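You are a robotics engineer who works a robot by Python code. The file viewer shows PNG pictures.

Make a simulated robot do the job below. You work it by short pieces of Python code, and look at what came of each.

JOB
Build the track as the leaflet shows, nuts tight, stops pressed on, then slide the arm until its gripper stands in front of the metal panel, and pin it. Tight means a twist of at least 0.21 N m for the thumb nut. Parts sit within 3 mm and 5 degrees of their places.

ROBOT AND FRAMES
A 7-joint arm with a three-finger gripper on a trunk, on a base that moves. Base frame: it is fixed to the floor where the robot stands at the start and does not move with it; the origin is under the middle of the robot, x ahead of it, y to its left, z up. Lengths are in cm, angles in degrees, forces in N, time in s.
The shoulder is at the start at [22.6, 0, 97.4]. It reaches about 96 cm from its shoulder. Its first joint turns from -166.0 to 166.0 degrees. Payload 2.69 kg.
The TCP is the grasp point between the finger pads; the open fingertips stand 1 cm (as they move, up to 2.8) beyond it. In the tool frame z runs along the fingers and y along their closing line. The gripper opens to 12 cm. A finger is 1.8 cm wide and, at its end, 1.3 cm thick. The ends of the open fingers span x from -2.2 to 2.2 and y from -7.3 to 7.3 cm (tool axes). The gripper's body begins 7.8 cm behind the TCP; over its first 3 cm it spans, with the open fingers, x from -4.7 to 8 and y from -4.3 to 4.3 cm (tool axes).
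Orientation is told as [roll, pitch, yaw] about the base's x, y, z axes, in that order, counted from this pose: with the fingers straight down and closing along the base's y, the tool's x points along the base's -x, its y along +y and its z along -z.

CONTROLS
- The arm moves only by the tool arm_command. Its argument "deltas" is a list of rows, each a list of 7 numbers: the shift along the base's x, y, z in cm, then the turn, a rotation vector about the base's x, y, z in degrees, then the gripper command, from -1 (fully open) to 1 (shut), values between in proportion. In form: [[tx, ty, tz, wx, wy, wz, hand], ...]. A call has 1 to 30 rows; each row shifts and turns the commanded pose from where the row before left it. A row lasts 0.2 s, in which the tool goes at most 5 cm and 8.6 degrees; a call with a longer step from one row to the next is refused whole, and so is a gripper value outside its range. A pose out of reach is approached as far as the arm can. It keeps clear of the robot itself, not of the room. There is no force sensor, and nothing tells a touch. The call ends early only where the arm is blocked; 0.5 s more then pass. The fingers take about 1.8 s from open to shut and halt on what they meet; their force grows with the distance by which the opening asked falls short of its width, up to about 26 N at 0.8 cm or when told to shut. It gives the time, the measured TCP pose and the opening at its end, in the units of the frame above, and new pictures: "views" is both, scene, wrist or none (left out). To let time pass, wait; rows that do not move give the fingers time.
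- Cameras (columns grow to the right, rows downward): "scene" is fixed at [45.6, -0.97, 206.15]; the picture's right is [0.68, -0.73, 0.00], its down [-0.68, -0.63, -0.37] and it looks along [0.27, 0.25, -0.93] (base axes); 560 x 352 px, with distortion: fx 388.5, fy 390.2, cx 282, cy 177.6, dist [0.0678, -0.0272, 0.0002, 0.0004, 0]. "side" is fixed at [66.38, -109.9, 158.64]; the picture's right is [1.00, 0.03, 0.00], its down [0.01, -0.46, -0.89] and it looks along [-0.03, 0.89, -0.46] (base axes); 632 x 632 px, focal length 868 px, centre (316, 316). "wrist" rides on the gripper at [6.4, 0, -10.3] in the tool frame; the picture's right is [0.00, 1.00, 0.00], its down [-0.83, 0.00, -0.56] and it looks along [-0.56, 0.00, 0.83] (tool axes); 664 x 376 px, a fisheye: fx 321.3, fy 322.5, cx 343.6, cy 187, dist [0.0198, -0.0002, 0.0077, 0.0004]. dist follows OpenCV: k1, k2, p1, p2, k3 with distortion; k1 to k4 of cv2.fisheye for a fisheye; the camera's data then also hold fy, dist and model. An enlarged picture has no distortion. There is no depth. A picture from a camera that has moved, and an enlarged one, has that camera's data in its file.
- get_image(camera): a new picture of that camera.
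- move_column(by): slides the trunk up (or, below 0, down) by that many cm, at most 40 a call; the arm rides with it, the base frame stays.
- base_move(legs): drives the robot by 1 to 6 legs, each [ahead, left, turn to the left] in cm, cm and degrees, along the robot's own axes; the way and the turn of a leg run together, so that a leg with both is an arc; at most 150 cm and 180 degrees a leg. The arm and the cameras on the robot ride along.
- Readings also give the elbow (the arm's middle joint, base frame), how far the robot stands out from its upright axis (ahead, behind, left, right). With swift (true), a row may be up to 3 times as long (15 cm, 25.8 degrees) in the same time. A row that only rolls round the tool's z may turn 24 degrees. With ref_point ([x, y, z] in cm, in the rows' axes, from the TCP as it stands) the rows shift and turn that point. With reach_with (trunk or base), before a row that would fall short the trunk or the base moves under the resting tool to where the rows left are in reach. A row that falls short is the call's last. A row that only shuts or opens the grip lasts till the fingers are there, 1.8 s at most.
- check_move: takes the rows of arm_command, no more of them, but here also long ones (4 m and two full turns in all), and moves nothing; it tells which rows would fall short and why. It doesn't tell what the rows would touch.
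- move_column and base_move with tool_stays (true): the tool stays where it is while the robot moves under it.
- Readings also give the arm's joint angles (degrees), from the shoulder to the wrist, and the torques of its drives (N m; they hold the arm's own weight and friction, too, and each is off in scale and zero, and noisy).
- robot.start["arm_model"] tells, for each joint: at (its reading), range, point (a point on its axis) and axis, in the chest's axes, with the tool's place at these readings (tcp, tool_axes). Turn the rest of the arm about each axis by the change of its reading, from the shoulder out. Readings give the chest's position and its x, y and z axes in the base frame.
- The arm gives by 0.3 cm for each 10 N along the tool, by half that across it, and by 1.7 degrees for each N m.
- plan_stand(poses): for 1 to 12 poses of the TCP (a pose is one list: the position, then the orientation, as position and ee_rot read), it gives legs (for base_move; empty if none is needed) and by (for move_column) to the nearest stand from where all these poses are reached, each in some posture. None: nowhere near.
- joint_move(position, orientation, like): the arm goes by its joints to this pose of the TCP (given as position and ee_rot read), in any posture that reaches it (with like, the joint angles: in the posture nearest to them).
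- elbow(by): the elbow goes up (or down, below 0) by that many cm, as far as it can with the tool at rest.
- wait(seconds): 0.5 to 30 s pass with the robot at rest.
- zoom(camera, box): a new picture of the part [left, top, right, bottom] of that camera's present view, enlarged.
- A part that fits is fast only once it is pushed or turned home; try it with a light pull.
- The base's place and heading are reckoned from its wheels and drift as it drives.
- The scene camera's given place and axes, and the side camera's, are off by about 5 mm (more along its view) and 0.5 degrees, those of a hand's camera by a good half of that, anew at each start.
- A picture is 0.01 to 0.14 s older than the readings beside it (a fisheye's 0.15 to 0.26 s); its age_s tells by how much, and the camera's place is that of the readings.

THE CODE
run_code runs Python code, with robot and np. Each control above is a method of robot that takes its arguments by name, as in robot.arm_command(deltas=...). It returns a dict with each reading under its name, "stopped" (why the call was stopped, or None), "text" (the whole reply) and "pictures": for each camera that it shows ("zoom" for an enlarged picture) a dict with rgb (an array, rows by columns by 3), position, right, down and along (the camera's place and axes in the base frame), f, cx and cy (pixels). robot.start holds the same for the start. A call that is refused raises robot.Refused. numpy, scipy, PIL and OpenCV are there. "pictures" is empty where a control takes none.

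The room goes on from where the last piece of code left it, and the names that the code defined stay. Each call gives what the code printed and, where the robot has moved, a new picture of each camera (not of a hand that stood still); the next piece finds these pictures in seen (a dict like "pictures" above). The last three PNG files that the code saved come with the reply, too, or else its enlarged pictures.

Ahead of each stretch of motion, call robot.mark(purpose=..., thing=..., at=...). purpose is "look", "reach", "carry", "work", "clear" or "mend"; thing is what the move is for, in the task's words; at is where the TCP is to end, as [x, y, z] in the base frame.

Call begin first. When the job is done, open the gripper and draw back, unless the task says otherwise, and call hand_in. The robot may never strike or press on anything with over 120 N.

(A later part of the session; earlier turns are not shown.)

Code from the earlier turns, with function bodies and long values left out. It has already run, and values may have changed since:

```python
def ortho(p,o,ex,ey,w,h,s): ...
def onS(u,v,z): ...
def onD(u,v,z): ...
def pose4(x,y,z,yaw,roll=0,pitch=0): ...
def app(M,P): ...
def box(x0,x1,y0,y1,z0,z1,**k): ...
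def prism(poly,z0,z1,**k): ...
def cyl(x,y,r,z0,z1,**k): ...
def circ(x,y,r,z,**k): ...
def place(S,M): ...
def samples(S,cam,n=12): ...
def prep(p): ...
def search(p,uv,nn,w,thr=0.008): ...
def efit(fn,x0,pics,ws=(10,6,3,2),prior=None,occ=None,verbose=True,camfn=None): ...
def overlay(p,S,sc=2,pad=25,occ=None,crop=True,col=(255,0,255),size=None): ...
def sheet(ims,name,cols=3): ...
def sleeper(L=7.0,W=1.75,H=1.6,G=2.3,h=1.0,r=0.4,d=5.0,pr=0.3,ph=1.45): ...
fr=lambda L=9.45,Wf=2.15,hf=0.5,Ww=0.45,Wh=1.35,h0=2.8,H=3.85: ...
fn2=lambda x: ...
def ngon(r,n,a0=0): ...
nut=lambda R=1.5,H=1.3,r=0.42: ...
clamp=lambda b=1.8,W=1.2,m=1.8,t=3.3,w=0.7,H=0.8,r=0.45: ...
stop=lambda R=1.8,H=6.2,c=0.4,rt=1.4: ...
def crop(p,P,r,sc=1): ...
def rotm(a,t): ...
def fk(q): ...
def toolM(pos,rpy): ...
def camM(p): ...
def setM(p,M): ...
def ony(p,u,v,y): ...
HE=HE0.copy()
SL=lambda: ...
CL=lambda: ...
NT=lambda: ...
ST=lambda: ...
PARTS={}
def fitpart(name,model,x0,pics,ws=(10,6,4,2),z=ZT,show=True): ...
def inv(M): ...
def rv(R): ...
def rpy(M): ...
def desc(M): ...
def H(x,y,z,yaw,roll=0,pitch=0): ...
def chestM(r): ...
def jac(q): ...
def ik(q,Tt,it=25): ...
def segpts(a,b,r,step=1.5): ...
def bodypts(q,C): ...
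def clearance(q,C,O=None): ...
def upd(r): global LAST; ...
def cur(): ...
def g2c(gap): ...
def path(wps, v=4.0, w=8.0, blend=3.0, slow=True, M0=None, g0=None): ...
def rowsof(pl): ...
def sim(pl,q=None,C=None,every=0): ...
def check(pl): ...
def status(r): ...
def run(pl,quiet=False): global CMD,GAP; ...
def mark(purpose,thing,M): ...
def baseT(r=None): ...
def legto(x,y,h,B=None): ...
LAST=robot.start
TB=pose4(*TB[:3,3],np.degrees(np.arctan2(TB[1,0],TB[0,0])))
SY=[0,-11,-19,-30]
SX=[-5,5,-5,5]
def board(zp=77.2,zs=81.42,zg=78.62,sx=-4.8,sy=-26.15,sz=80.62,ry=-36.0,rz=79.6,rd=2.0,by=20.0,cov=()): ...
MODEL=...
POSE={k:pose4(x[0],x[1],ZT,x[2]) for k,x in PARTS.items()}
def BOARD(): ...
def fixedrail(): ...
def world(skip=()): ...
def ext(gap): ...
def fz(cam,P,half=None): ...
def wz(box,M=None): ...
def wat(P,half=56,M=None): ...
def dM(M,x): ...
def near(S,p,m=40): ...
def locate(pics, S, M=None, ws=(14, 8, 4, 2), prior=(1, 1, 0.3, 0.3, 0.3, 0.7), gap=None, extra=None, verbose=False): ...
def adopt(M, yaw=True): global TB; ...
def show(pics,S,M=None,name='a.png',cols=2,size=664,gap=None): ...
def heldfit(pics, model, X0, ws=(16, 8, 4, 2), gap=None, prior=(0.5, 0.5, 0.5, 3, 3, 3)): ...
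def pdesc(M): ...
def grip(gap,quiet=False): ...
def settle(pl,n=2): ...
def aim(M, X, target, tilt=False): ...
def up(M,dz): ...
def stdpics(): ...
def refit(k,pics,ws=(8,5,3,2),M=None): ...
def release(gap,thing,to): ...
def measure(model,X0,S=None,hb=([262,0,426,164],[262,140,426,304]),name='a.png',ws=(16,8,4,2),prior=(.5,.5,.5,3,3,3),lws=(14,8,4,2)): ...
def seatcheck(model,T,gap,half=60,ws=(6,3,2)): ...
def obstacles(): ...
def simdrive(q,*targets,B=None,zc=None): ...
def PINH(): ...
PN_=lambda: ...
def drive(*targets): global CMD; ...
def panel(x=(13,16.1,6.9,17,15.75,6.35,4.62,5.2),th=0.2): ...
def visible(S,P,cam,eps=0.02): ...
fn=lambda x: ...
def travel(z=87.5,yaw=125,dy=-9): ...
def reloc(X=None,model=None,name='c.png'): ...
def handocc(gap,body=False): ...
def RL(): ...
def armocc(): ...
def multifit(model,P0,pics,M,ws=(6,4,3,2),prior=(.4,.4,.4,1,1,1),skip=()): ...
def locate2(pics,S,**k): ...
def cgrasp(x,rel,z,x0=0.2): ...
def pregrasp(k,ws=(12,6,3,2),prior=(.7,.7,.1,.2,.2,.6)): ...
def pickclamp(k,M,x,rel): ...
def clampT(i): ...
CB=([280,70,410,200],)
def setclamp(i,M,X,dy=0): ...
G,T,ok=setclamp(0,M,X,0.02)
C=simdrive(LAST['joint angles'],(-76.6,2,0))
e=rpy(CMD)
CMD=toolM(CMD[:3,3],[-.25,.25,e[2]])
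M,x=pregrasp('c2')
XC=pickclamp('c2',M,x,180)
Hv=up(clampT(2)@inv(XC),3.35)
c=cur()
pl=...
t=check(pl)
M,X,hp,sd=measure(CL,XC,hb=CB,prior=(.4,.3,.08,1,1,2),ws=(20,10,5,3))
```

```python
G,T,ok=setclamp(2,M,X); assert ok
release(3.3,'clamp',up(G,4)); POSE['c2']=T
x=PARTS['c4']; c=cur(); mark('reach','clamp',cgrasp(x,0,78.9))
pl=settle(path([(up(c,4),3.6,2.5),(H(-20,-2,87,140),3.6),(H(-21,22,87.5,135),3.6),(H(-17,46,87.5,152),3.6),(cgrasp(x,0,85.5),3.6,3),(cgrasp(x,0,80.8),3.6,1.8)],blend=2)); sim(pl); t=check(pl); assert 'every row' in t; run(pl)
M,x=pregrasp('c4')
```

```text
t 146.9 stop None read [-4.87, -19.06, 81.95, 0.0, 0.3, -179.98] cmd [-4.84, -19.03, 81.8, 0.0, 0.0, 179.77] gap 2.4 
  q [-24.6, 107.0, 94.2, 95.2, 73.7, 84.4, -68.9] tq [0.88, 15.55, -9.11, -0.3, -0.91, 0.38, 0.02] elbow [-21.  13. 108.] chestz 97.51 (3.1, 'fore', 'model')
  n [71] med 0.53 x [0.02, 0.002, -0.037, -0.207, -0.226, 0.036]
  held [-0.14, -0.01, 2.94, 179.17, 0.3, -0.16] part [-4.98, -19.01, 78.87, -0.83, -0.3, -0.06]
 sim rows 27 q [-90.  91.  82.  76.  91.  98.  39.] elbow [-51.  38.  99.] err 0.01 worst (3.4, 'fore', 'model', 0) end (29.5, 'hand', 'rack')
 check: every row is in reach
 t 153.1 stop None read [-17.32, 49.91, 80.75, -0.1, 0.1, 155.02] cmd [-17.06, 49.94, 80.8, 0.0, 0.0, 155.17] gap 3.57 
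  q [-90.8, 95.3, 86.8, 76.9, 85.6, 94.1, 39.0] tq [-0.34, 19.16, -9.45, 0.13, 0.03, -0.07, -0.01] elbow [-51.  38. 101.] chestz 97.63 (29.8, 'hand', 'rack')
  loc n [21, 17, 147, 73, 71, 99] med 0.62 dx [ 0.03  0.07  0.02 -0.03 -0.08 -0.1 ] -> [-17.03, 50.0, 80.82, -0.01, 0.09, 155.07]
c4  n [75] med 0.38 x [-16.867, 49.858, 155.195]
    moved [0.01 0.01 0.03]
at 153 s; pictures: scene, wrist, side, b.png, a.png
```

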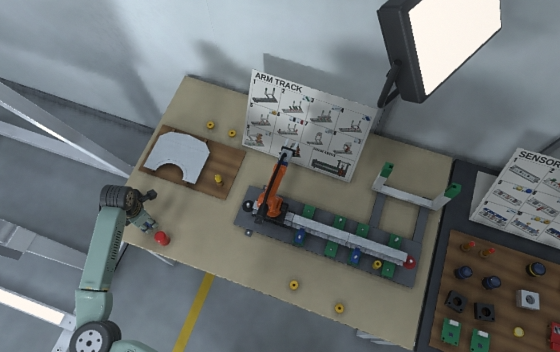

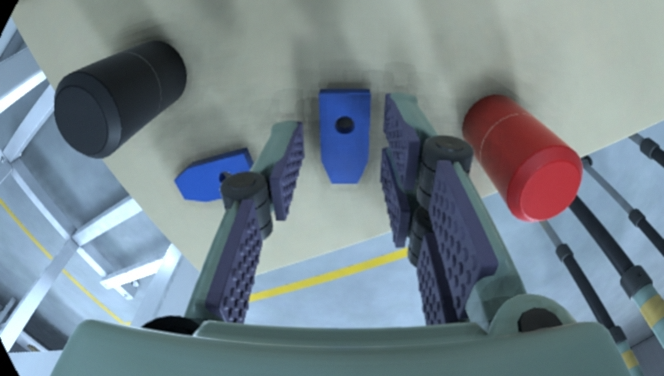

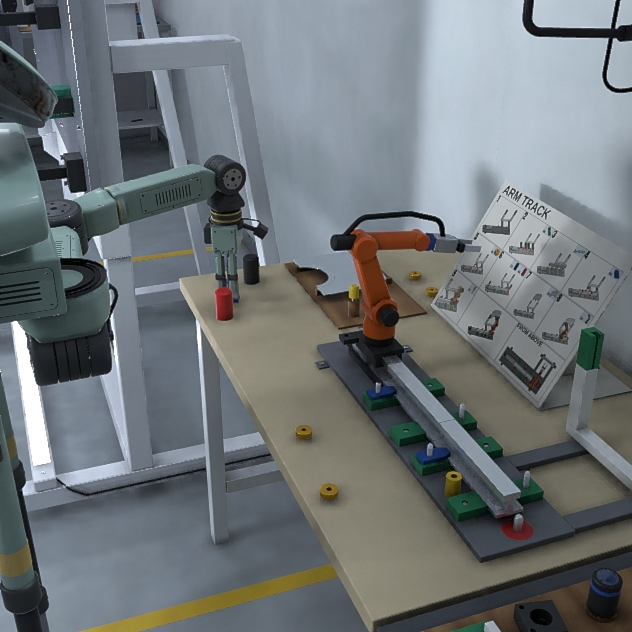

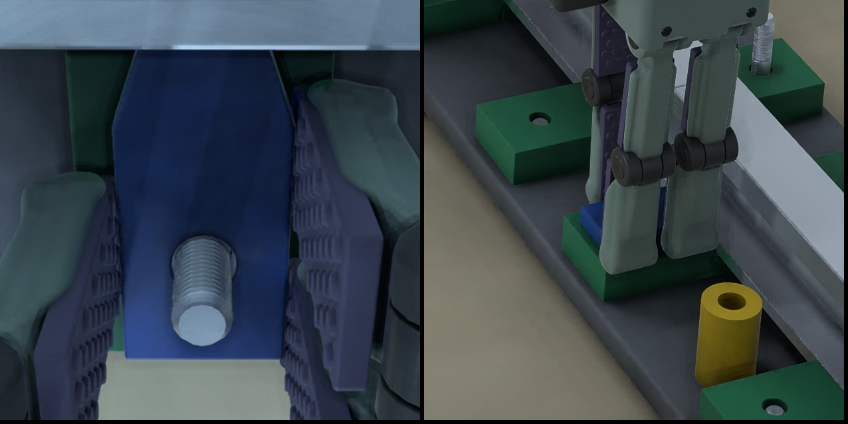

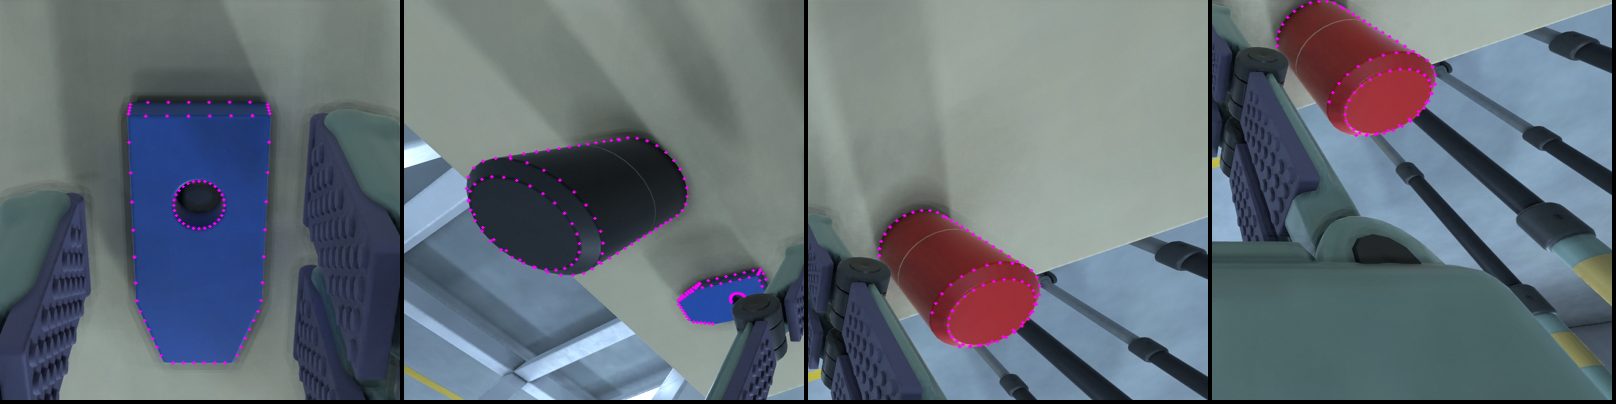

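```python
XC=pickclamp('c4',M,x,0); Hv=up(clampT(3)@inv(XC),3.35); mark('carry','clamp',up(Hv,-3.35)); c=cur()
pl=settle(path([(up(c,7),None,2.5),(H(-17,44,87.5,150),None),(H(-21,22,87.5,135),None),(H(-19,-2,87,140),None),(H(2,-28,86.6,178),None),(up(Hv,.8),None,2),(Hv,None,1.2)],blend=2)); sim(pl); t=check(pl); assert 'every row' in t; run(pl)
M,X,hp,sd=measure(CL,XC,hb=([270,95,415,240],),prior=(.4,.3,.08,1,1,2),ws=(20,10,5,3)); CB2=([270,95,415,240],)
```

```text
gap 2.42
 sim rows 30 q [  3. 107. 104.  53.  69.  90. -53.] elbow [-19.  -3. 108.] err 0.0 worst (5.0, 'hand', 'model', 11) end (9.8, 'elbow', 'model')
 check: every row is in reach
 t 161.2 stop None read [4.76, -29.98, 85.08, -0.1, 0.0, -179.98] cmd [4.8, -30.0, 85.04, 0.0, 0.0, 180.0] gap 2.42 
  q [2.4, 104.0, 97.4, 52.8, 74.5, 92.7, -54.3] tq [0.62, 21.91, -7.5, -1.88, 0.14, -0.16, 0.04] elbow [-19.  -3. 106.] chestz 97.58 (9.2, 'elbow', 'model')
  n [75] med 0.6 x [0.098, -0.021, 0.034, -0.248, 1.669, 0.077]
  held [0.3, -0.02, 2.92, -179.75, -1.67, -179.93]
  loc n [487, 0, 0, 474, 73] med 0.54 dx [-0.06 -0.07  0.01  0.23  0.08  0.04] -> [4.74, -30.07, 85.05, -0.23, -0.08, -179.96]
  part [5.03, -30.03, 82.12, 0.02, 1.59, 179.96]
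at 161 s; pictures: scene, wrist, side, a.png
```

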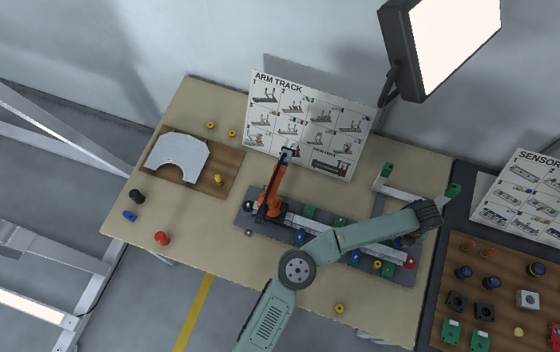

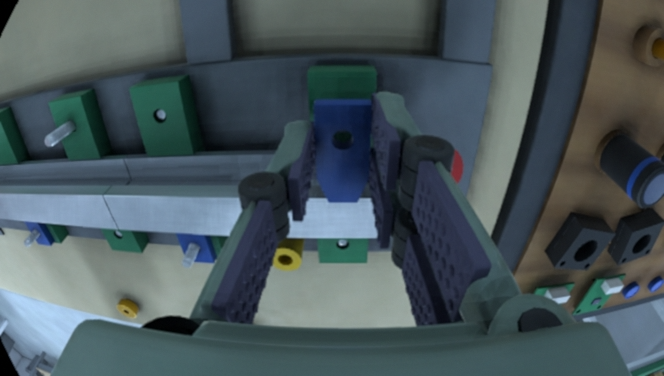

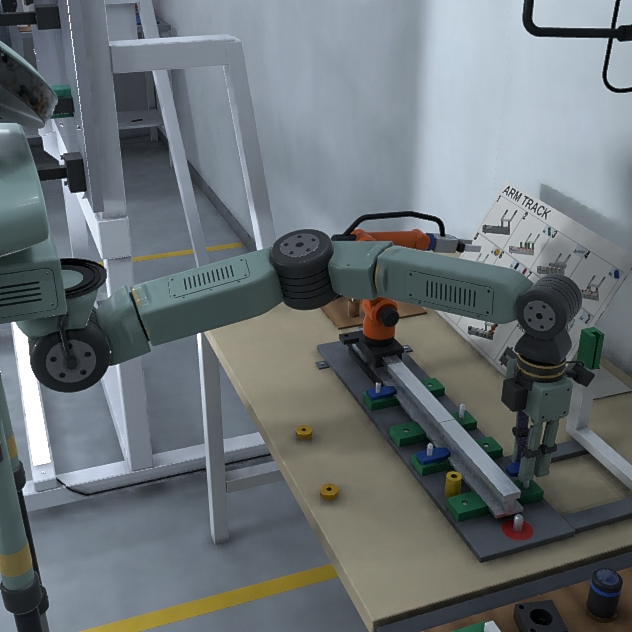

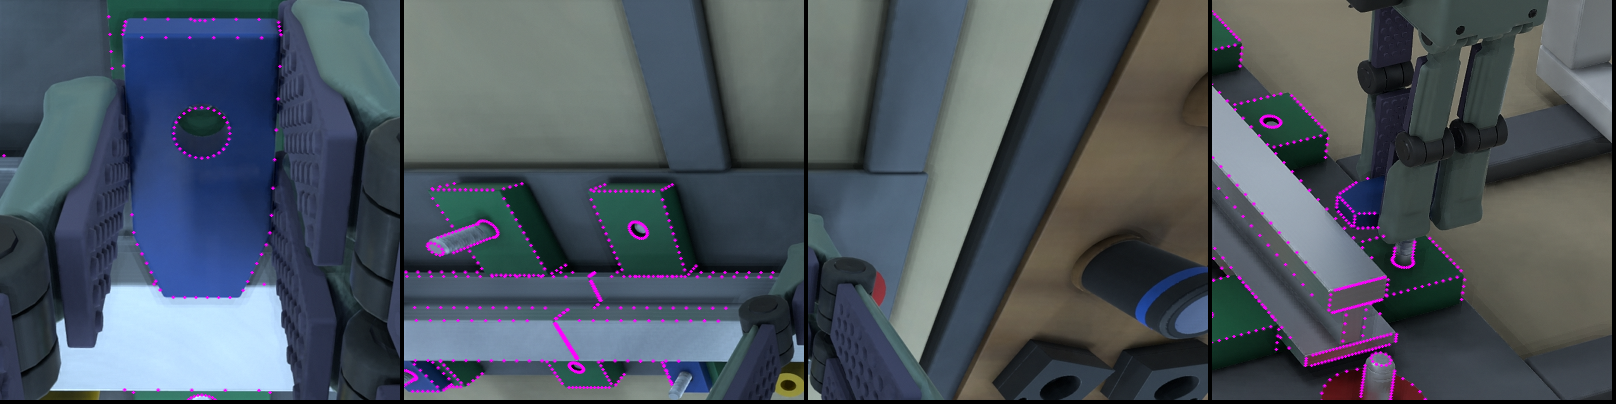

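```python
CB1=CB; CB=CB2
G,T,ok=setclamp(3,M,X); assert ok
release(3.3,'clamp',up(G,4)); POSE['c4']=T
x=PARTS['c3']; c=cur(); mark('reach','clamp',cgrasp(x,0,78.9))
pl=settle(path([(up(c,4.8),3.6,2.5),(H(-20,-2,87.5,130),3.6),(H(-21,22,87.5,105),3.6),(H(-17.5,52,87.3,80),3.6),(cgrasp(x,0,85),3.6,3),(cgrasp(x,0,80.8),3.6,1.8)],blend=2)); sim(pl); t=check(pl); assert 'every row' in t; run(pl)
M,x=pregrasp('c3')
```

```text
t 163.3 stop None read [4.64, -29.99, 81.98, -0.1, 0.1, -179.98] cmd [4.71, -30.03, 81.75, 0.0, 0.0, -179.96] gap 2.42 
  q [1.6, 101.7, 98.5, 54.9, 75.7, 89.9, -55.2] tq [-0.16, 20.56, -7.06, -0.44, -0.19, 0.01, -0.03] elbow [-19.  -2. 105.] chestz 97.59 (8.5, 'elbow', 'model')
  n [74] med 0.49 x [0.047, 0.009, -0.092, 0.276, 0.598, 0.139]
  held [0.35, -0.01, 2.83, 179.97, -2.27, -179.78] part [5.05, -30.02, 78.92, -0.03, 2.27, 179.82]
 sim rows 33 q [-83.  90.  78.  55.  97. 100. 130.] elbow [-46.  37.  99.] err 0.01 worst (4.5, 'fore', 'model', 6) end (22.5, 'hand', 'rack')
 check: every row is in reach
 t 171.4 stop None read [-17.05, 57.15, 80.8, 0.1, 0.4, 78.62] cmd [-16.81, 57.21, 80.8, 0.0, 0.0, 78.42] gap 3.57 
  q [-83.7, 94.4, 86.1, 55.6, 88.5, 96.0, 129.7] tq [-0.14, 22.54, -8.14, 0.8, 0.03, -0.07, -0.05] elbow [-47.  37. 101.] chestz 97.52 (22.7, 'hand', 'rack')
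  loc n [8, 3, 84, 0, 0, 81] med 0.36 dx [-0.1   0.04  0.02 -0.02 -0.   -0.14] -> [-16.91, 57.25, 80.82, -0.01, 0.02, 78.28]
c3  n [80] med 0.32 x [-16.856, 57.034, 78.321]
    moved [-0.01  0.02 -0.1 ]
at 171 s; pictures: scene, wrist, side, b.png, a.png
```

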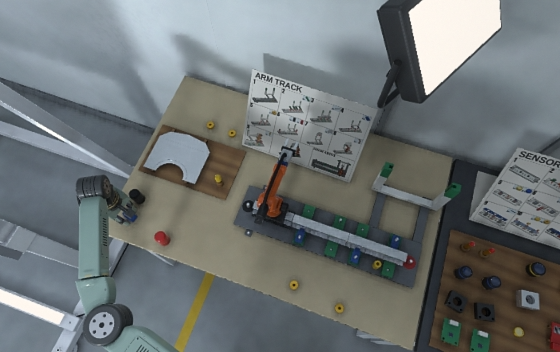

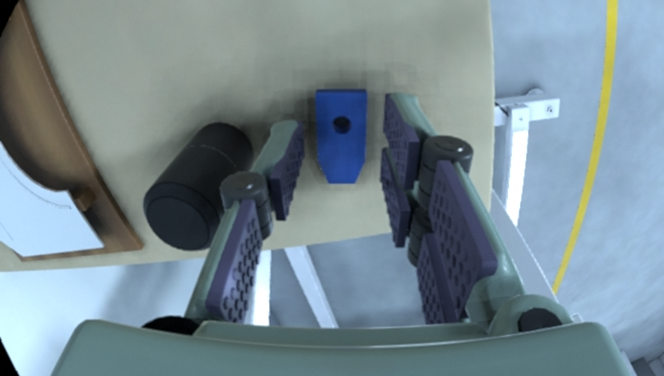

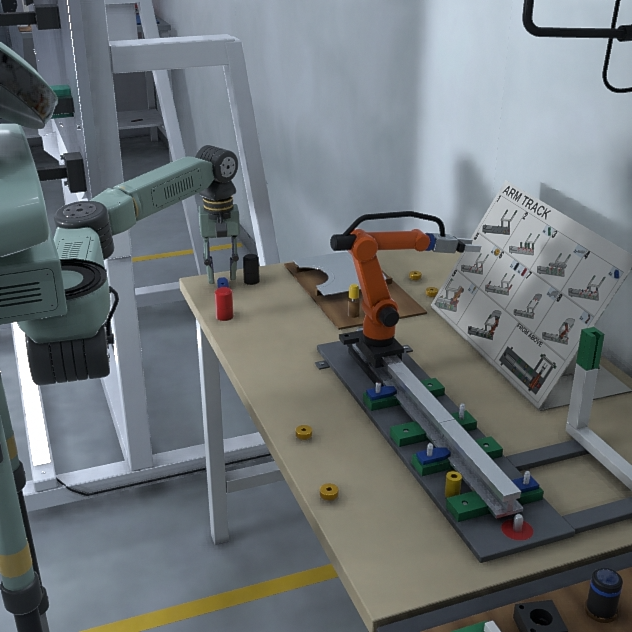

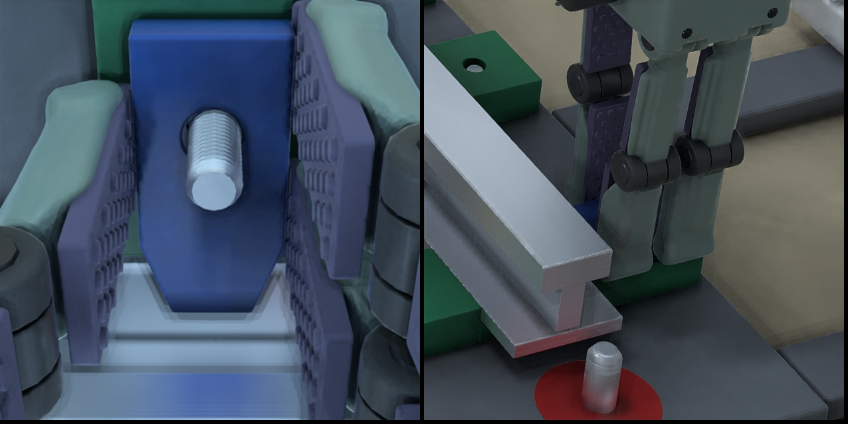

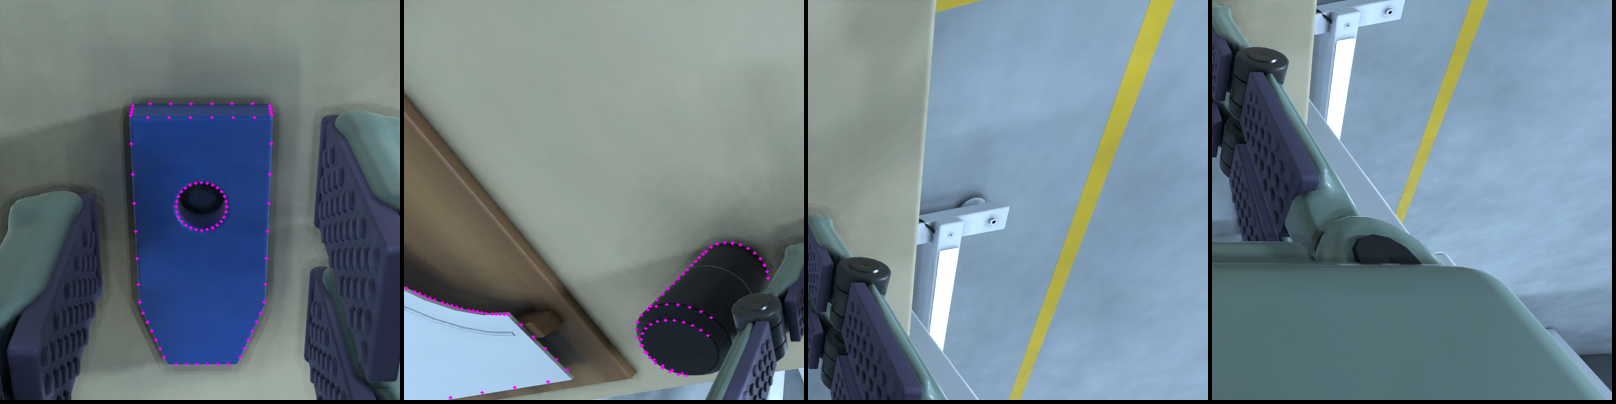

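```python
XC=pickclamp('c3',M,x,0); Hv=up(clampT(1)@inv(XC),3.35); mark('carry','clamp',up(Hv,-3.35)); c=cur()
pl=path([(up(c,7.2),None,2.5),(H(-19,44,90,95),None),(H(-23.5,18,90,130),None)],blend=2); sim(pl); t=check(pl); assert 'every row' in t; run(pl)
C=simdrive(LAST['joint angles'],(-73.6,-26,0))
r=drive((-73.6,-26,0)); M=reloc(XC,CL)
assert np.abs((M-cur())[:3,3]).max()<1.3 and abs(M[2,3]-cur()[2,3])<.25
adopt(M)
pl=settle(path([(H(1.5,-11,86.8,176),None),(up(Hv,.8),None,2),(Hv,None,1.2)],blend=2)); sim(pl); t=check(pl); assert 'every row' in t; run(pl)
M,X,hp,sd=measure(CL,XC,hb=CB2,prior=(.4,.3,.08,1,1,2),ws=(20,10,5,3))
```

```text
gap 2.4
 sim rows 15 q [-97. 109.  71. 128.  64.  93.  16.] elbow [-55.  36. 110.] err 0.0 worst (7.5, 'hand', 'model', 14) end (7.5, 'hand', 'model')
 check: every row is in reach
 t 176.8 stop None read [-23.78, 17.85, 90.05, 0.1, -0.1, 130.22] cmd [-23.5, 18.0, 90.0, 0.0, 0.0, 130.0] gap 2.4 
  q [-97.2, 110.2, 72.0, 128.2, 63.1, 91.0, 15.9] tq [0.37, 10.5, -7.81, -3.24, -0.07, 0.04, 0.07] elbow [-55.  35. 111.] chestz 97.71 (7.6, 'hand', 'model')
 drive worst (7.1, 'hand', 'model', array([-76.,  -2.,   0.])) hand [-20.59, -10.17, 90.09, 0.15, -0.14, 129.67]
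 base [-73.69 -25.83] 0.02 None
 t 179.7 stop None read [-20.42, -10.1, 90.08, 0.2, -0.1, 129.62] cmd [-20.42, -10.1, 90.0, 0.0, 0.0, 129.62] gap 2.4 
  q [-97.2, 110.2, 72.0, 128.0, 63.1, 91.0, 16.1] tq [-0.09, 10.88, -8.36, -3.43, -0.1, -0.02, 0.05] elbow [-52.   8. 112.] chestz 97.75 (17.6, 'hand', 'model')
  loc n [71, 9, 341, 79, 0, 52] med 0.73 dx [ 0.08 -0.01 -0.02  0.03 -0.    0.04] -> [-20.34, -10.11, 89.98, -0.02, -0.02, 129.66]
 sim rows 12 q [-57. 111.  99.  83.  68.  85. -24.] elbow [-29.   0. 111.] err 0.0 worst (9.0, 'hand', 'posts', 8) end (9.0, 'hand', 'posts')
 check: every row is in reach
 t 182.1 stop None read [4.84, -11.24, 85.1, 0.1, 0.1, 179.66] cmd [4.8, -11.0, 85.04, 0.0, 0.0, 180.0] gap 2.4 
  q [-57.3, 106.0, 92.3, 82.8, 73.7, 89.7, -24.8] tq [0.56, 18.23, -9.53, -1.9, 0.06, 0.01, -0.04] elbow [-29.   1. 108.] chestz 97.76 (8.6, 'fore', 'model')
  n [76] med 0.61 x [0.05, -0.018, 0.13, -0.138, -0.042, 0.006]
  held [0.25, -0.02, 3.02, -179.86, 0.04, -179.99]
  loc n [205, 439, 378, 180, 79] med 0.45 dx [ 0.07  0.13 -0.03  0.04  0.02 -0.31] -> [4.87, -10.87, 85.01, -0.04, -0.02, 179.69]
  part [5.12, -10.85, 81.99, 0.1, -0.06, 179.69]
at 182 s; pictures: scene, wrist, side, c.png, a.png
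```

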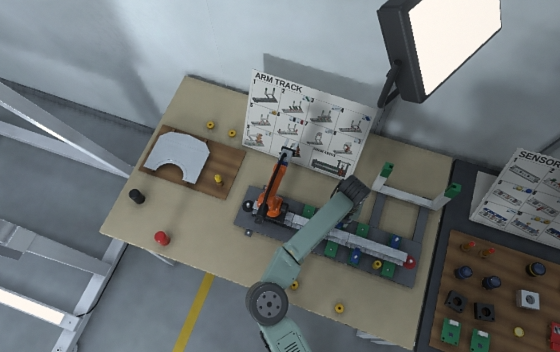

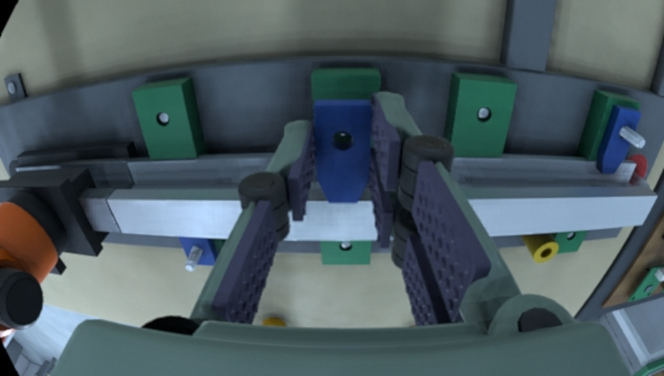

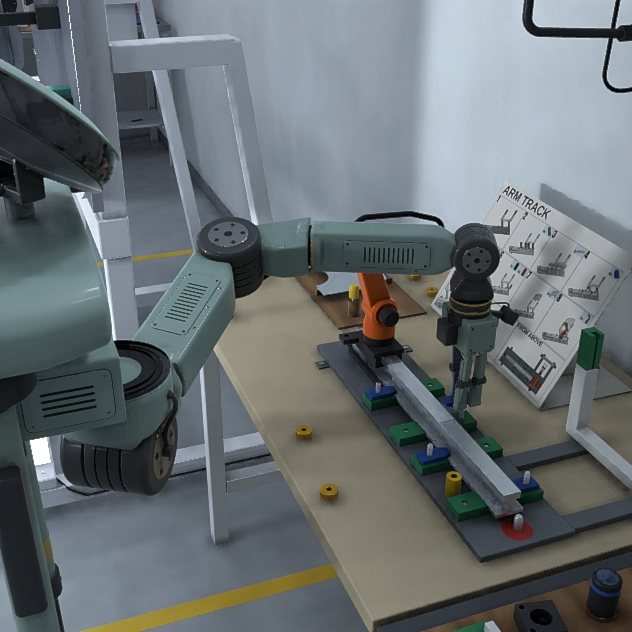

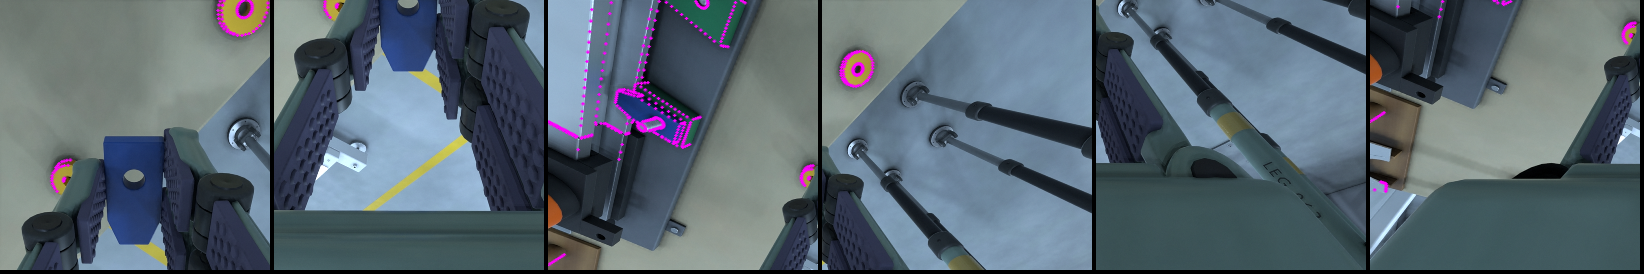

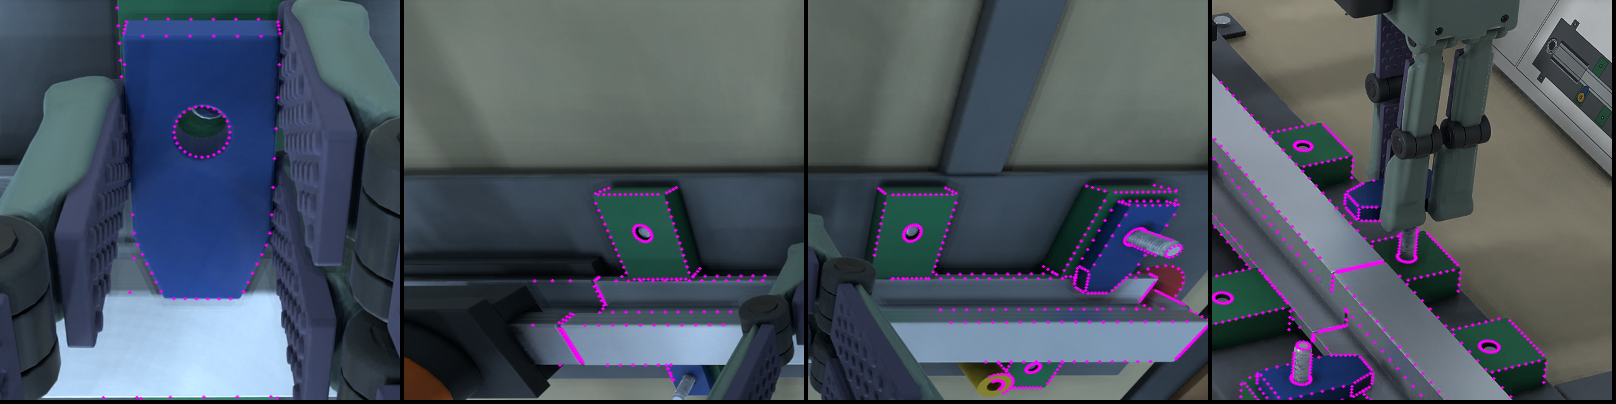

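```python
G,T,ok=setclamp(1,M,X); assert ok
release(3.3,'clamp',up(G,4)); POSE['c3']=T
x=PARTS['n1']; c=cur(); mark('reach','thumb nut',[x[0],x[1],79.25])
pl=settle(path([(up(c,4.6),3.6,2.5),(H(-10,-15,86,180),3.8),(H(x[0]+1,x[1],83.5,180),3.8),(H(x[0],x[1],81.3,180),3.8,1.5)],blend=2)); sim(pl); t=check(pl); assert 'every row' in t; run(pl)
M,x=pregrasp('n1'); pn_=wat([x[0],x[1],77.2],50,M)
o=ortho(pn_,[x[0]+2,x[1]+2,77.4],[0,-1,0],[-1,0,0],4,4,150); sheet([pn_['rgb'],o],'c.png',2)
```

```text
t 184.2 stop None read [4.68, -11.14, 82.01, 0.1, 0.0, -179.84] cmd [4.75, -11.02, 81.85, 0.0, 0.0, -179.69] gap 2.4 
  q [-57.5, 104.0, 94.2, 84.5, 75.6, 87.1, -26.3] tq [0.49, 18.1, -9.65, -1.23, 0.11, -0.14, 0.01] elbow [-29.   2. 106.] chestz 97.76 (7.7, 'fore', 'model')
  n [73] med 0.65 x [0.012, 0.012, -0.081, -1.88, 1.816, -0.049]
  held [0.26, -0.01, 2.94, -177.98, -1.77, 179.93] part [5.01, -11.01, 78.91, 2.02, 1.77, -179.62]
 sim rows 14 q [-87. 110.  83. 140.  72.  80. -53.] elbow [-45.   8. 110.] err 0.01 worst (7.9, 'fore', 'model', 0) end (22.6, 'fore', 'model')
 check: every row is in reach
 t 187.7 stop None read [-21.42, -18.87, 81.35, 0.5, 0.0, -179.84] cmd [-21.33, -18.82, 81.3, 0.0, 0.0, 180.0] gap 3.76 
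  q [-86.3, 105.3, 81.1, 140.1, 73.3, 83.6, -54.3] tq [0.04, 10.46, -7.49, -2.0, -0.09, -0.06, 0.03] elbow [-45.   9. 108.] chestz 97.44 (22.1, 'fore', 'model')
  loc n [0, 0, 74, 0, 0, 43] med 0.6 dx [-0.08 -0.06 -0.03 -0.05 -0.01  0.01] -> [-21.41, -18.88, 81.27, 0.05, 0.01, -179.99]
n1  n [66] med 0.59 x [-21.353, -18.82, 6.438]
    moved [-0.02  0.   -0.85]
at 188 s; pictures: scene, wrist, side, b.png, a.png, c.png
```

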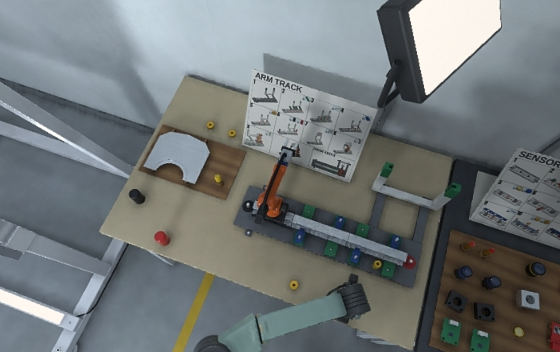

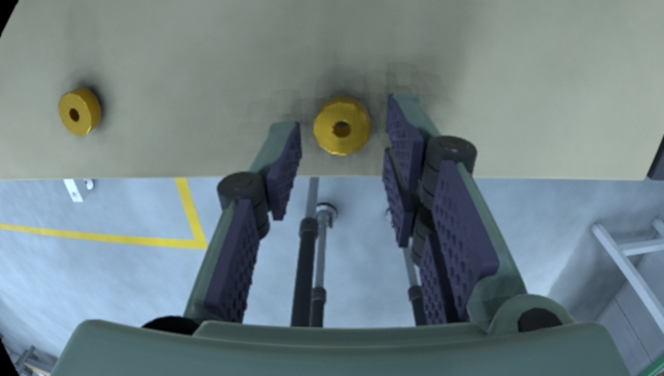

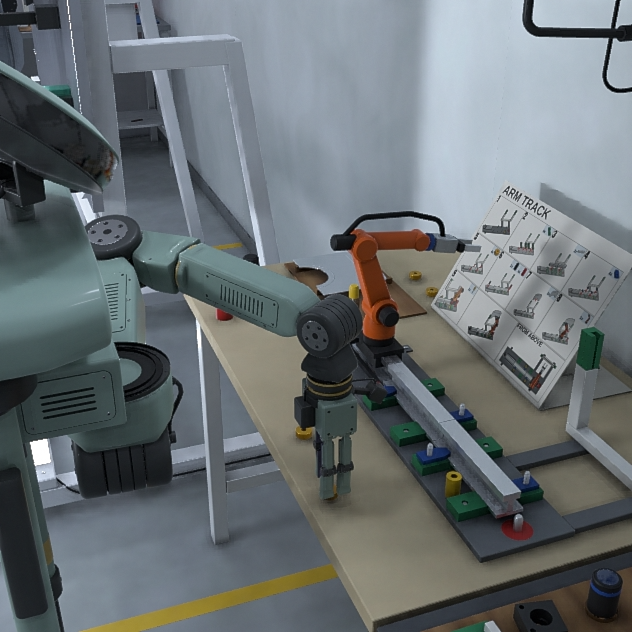

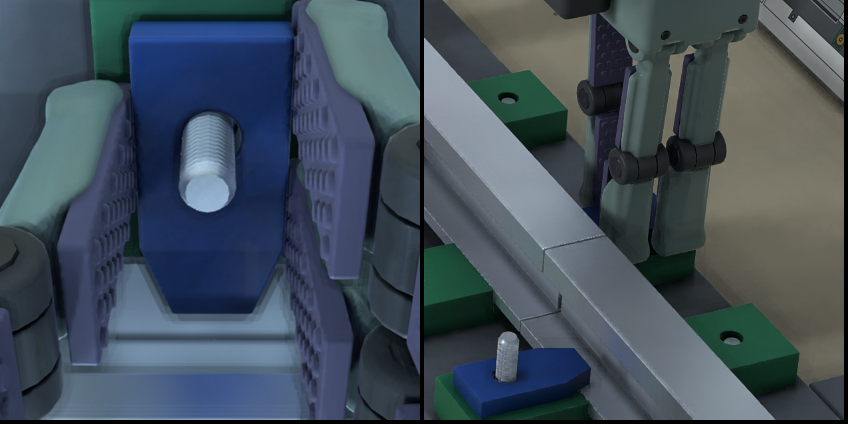

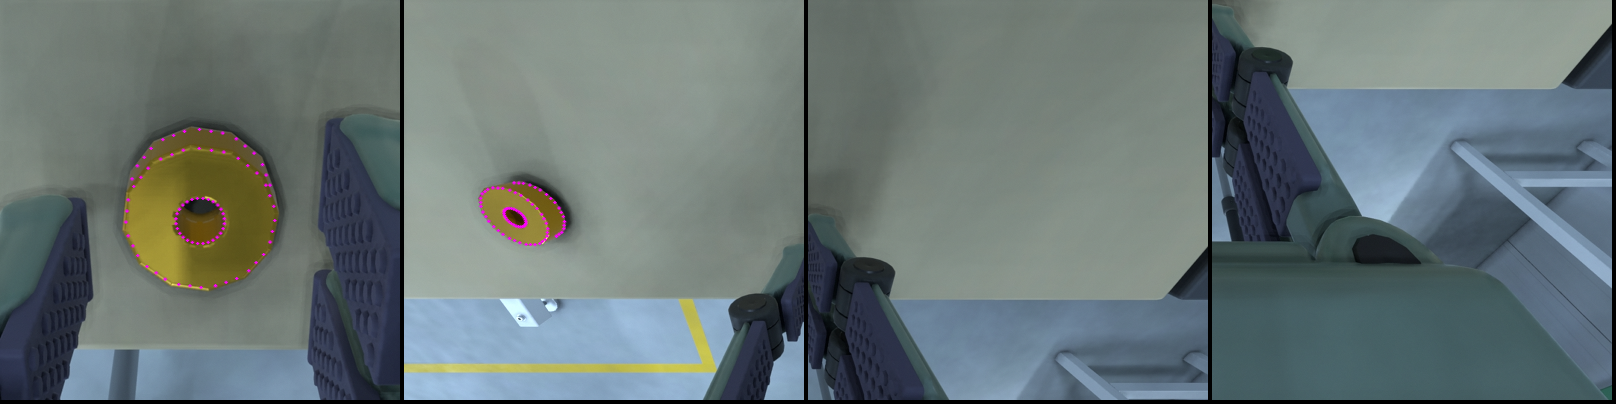

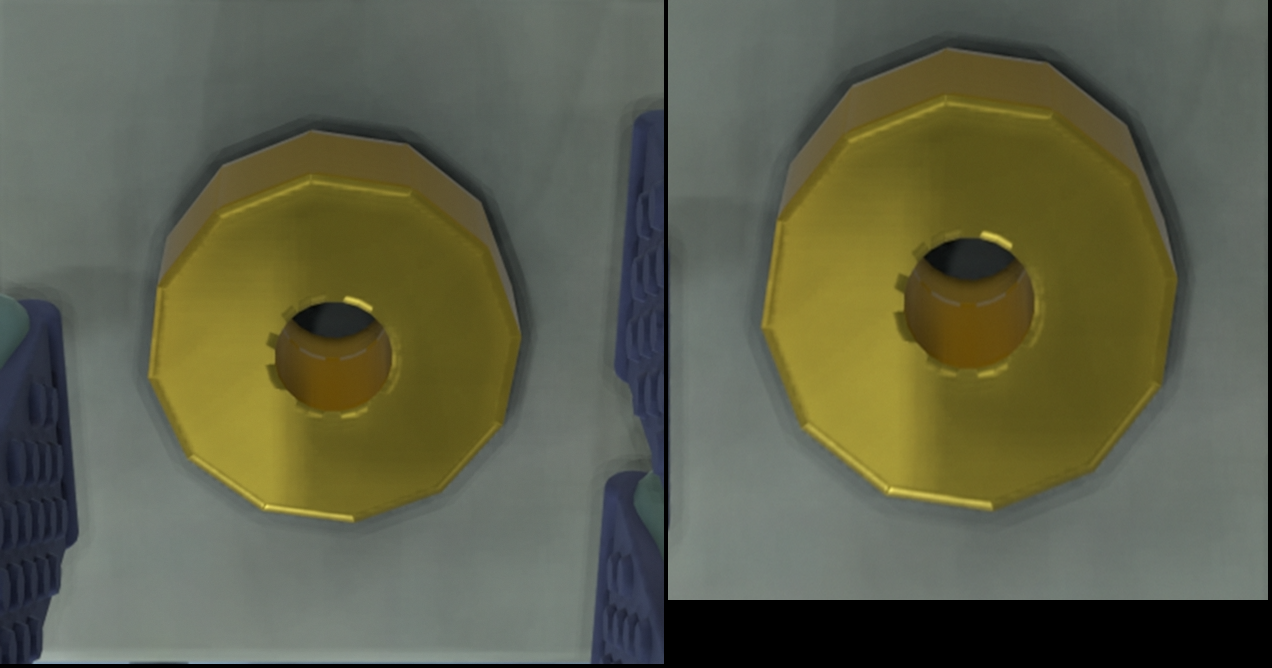

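```python
def NT(): return [prism(ngon(1.38,12),0.4,1.4,n=3,e='tb'),circ(0,0,0.43,1.4)]
for k in('n1','n2','n3','n4'): MODEL[k]=NT
def flatyaw(a,want): return a+15+30*np.round((want-a-15)/30)
def picknut(k,M,x,want):
    adopt(M,yaw=False); G=H(x[0],x[1],79.22,flatyaw(x[2],want)); mark('reach','thumb nut',G); run(path([(G,3.8,1.0)],blend=1),True)
    r=grip(1.6,True); print(' gap',r['finger_gap']); assert 2.3<r['finger_gap']<2.9
    X=inv(G)@POSE[k]; del POSE[k]; return X
XN=picknut('n1',M,x,180); Hv=H(-5,-19,85.15,185); c=cur(); mark('carry','thumb nut',up(Hv,-1))
pl=settle(path([(up(c,4.5),None,2.5),(H(-7,-19,86,185),None),(up(Hv,.5),None,2),(Hv,None,1.2)],blend=2)); sim(pl); t=check(pl); assert 'every row' in t; run(pl)
NB=([287,85,400,198],)
M,X,hp,sd=measure(NT,XN,hb=NB,prior=(.3,.3,.05,1,1,5),ws=(20,10,5,3))
```

```text
gap 2.66
 sim rows 10 q [-65. 108.  87. 108.  72.  87. -49.] elbow [-33.   3. 109.] err 0.0 worst (13.4, 'fore', 'model', 7) end (13.4, 'fore', 'model')
 check: every row is in reach
 t 191.5 stop None read [-5.1, -19.11, 85.16, 0.0, -0.2, -175.14] cmd [-5.0, -19.0, 85.15, 0.0, 0.0, -175.0] gap 2.66 
  q [-64.8, 107.6, 86.3, 108.6, 72.0, 88.0, -48.7] tq [0.74, 13.83, -9.66, -2.09, 0.12, -0.16, -0.03] elbow [-33.   3. 109.] chestz 97.62 (13.3, 'fore', 'model')
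  n [78] med 0.17 x [-0.015, 0.032, -0.184, 0.075, -0.118, 2.694]
  held [-0.02, 0.03, 3.04, -179.9, -0.1, -12.31]
  loc n [482, 361, 135, 202, 41] med 0.53 dx [ 0.06  0.02  0.06  0.06  0.24 -0.19] -> [-4.94, -18.98, 85.21, -0.08, -0.24, -175.19]
  part [-4.97, -19.01, 82.18, 0.23, 0.31, 17.12]
at 192 s; pictures: scene, wrist, side, a.png
```

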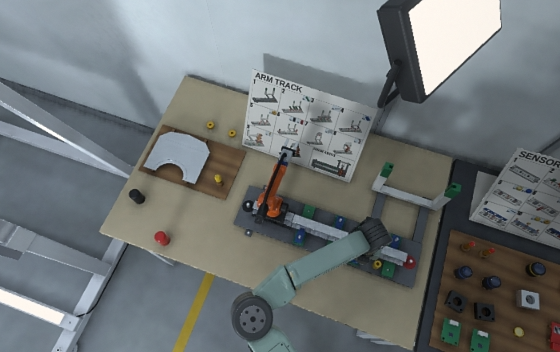

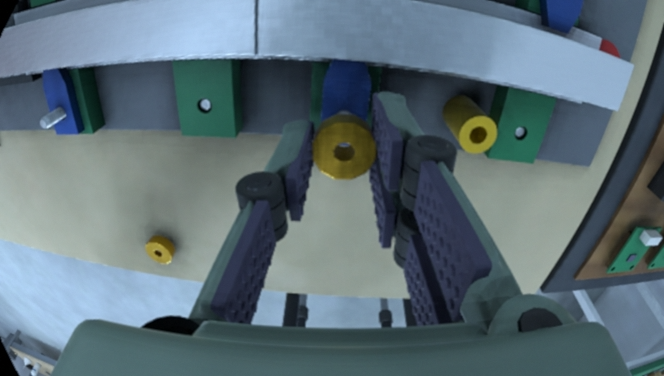

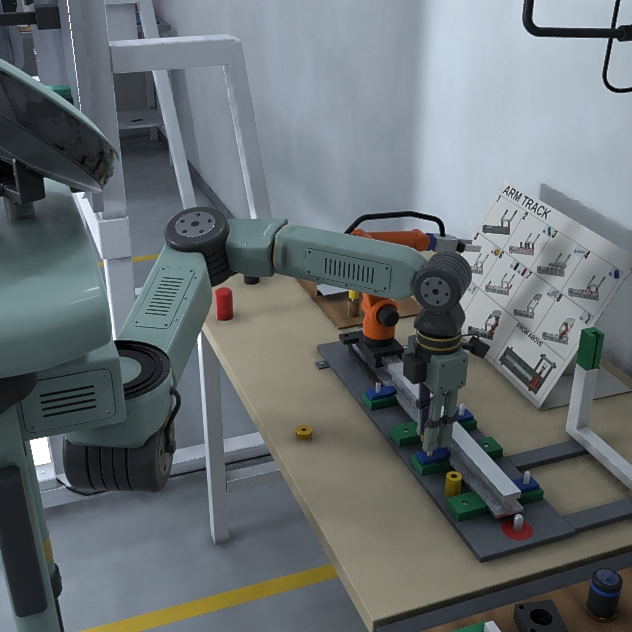

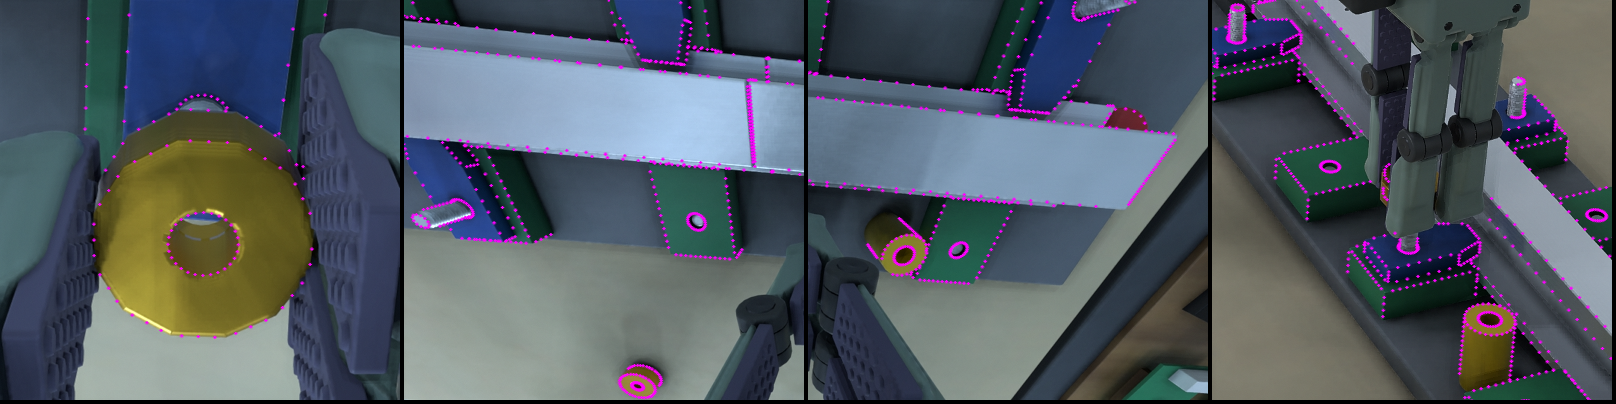

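```python
def NT2(R=1.39,zt=1.37,zb=.43,r=.43,zh=1.36): return [prism(ngon(R,12),zb,zt,n=4,e='tb'),circ(0,0,r,zh)]
x=PARTS['n1']
xs=efit(lambda x: place(NT2(*x[3:5],x[5],x[6],x[7]),pose4(x[0],x[1],76,x[2])),[-21.353,-18.82,6.4,1.39,1.37,.43,.43,1.36],[pn_],ws=(8,4,3),prior=[.1,.1,3,.1,.01,.1,.1,.1])
NTb=lambda: NT2(*xs[3:])
for pr in(.01,.5):
    X2=heldfit(hp,NTb,XN,ws=(25,14,8,4,3),prior=(.3,.3,pr,.3,.3,5)); print(pdesc(X2))
p=setM(hp[0],HE); pads=[box(-.9,.9,-1.34,-1.33,-2,2.77,e='tv'),box(.4,2.2,1.33,1.34,-2,2.77,e='tv'),box(-2.2,-.4,1.33,1.34,-2,2.77,e='tv')]
sheet([overlay(p,place(NTb(),X2),crop=False,size=664),overlay(setM(wz([267,65,420,218]),HE),pads,crop=False,size=664)],'a.png',2)
```

```text
n [97] med 0.24 x [-21.367, -18.825, 6.761, 1.404, 1.37, 0.433, 0.435, 1.411]
  n [91] med 0.36 x [-0.082, 0.034, -0.046, 0.025, -0.008, 2.266]
[-0.08, 0.03, 3.17, -179.97, -0.0, -12.73]
  n [91] med 0.36 x [-0.081, 0.034, -0.047, 0.019, -0.017, 2.221]
[-0.08, 0.03, 3.17, -179.98, -0.01, -12.78]
at 192 s; pictures: a.png
```

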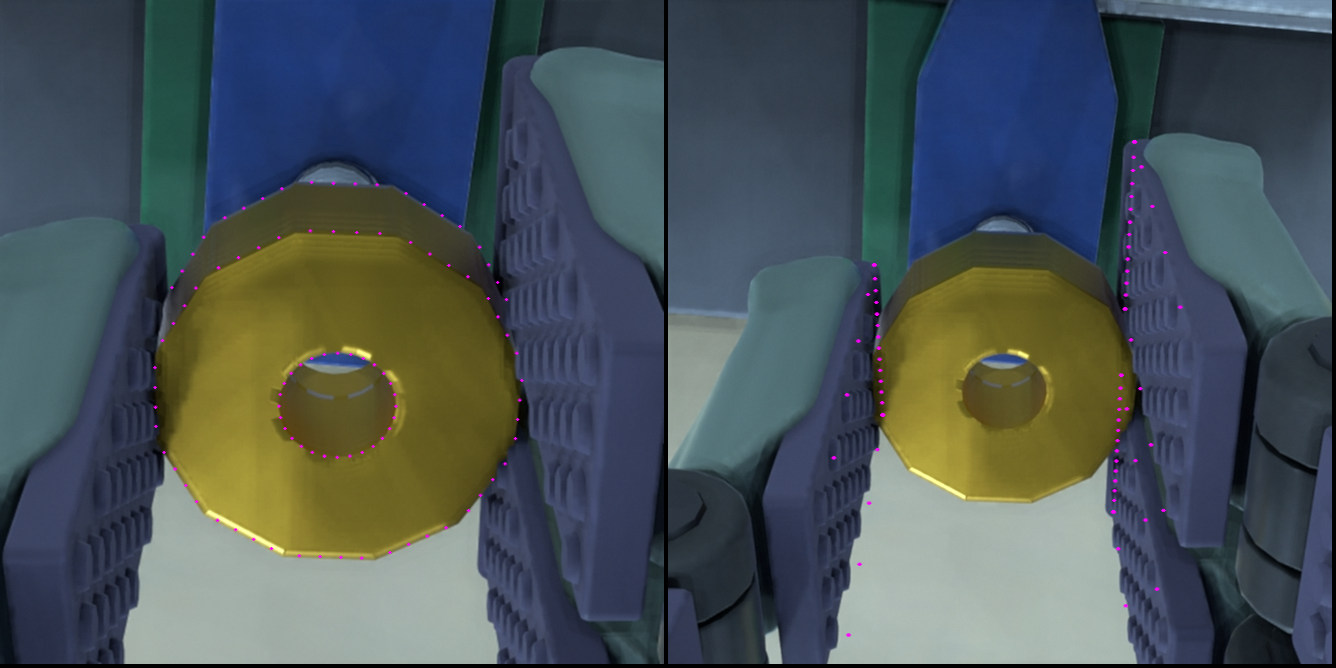

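```python
NSH=xs[3:].copy()
def NT(): return NT2(*NSH)
for k in('n1','n2','n3','n4'): MODEL[k]=NT
X=X2; adopt(M,yaw=False)
def force(r,r0):
    q=np.array(r['joint angles']); T,P,J=jac(q); dt=np.array(r['joint torques'])-np.array(r0['joint torques']); w=np.array([.4,.5,.5,.5,.15,.15,.05])
    A=(J[:3].T*0.40)/w[:,None]; F=np.linalg.lstsq(A,-dt/w,rcond=None)[0]; return ((TB@chestM(r))[:3,:3]@F).round(1)
def axisaim(M,X,i,z):
    P=(M@X)[:3,3]; G=cur().copy(); G[:3,3]+=np.array([SX[i],SY[i],z])-P; return G
r0=LAST; G=axisaim(M,X,2,81.05); print(desc(G))
r=run(settle(path([(up(G,.75),None,.2),(G,None,.25)],blend=1),2)); print('F',force(r,r0))
M,X3,hp,sd=measure(NT,X,hb=NB,prior=(.3,.3,.3,2,2,5),ws=(20,10,5,3))
```

```text
[-4.91, -18.96, 84.22, 0.0, 0.0, -175.0]
 t 193.0 stop None read [-4.94, -19.11, 84.33, 0.0, -0.2, -175.14] cmd [-4.91, -18.96, 84.22, 0.0, 0.0, -175.0] gap 2.66 
  q [-64.7, 106.9, 87.3, 108.9, 72.9, 87.2, -49.0] tq [0.19, 14.3, -9.91, -1.98, -0.04, -0.03, -0.01] elbow [-33.   4. 108.] chestz 97.62 (12.9, 'fore', 'model')
F [ 1.  -0.3 -1.4]
  n [88] med 0.5 x [0.018, -0.01, 0.007, 0.351, 1.261, 0.508]
  held [-0.06, 0.02, 3.18, -179.91, 1.3, -12.27]
  loc n [437, 353, 135, 230, 19] med 0.55 dx [-0.01 -0.02 -0.03  0.12  0.17 -0.22] -> [-4.92, -18.98, 84.19, -0.14, -0.16, -175.22]
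  part [-4.99, -19.01, 81.01, 0.26, -1.17, 17.05]
at 193 s; pictures: scene, wrist, side, a.png
```

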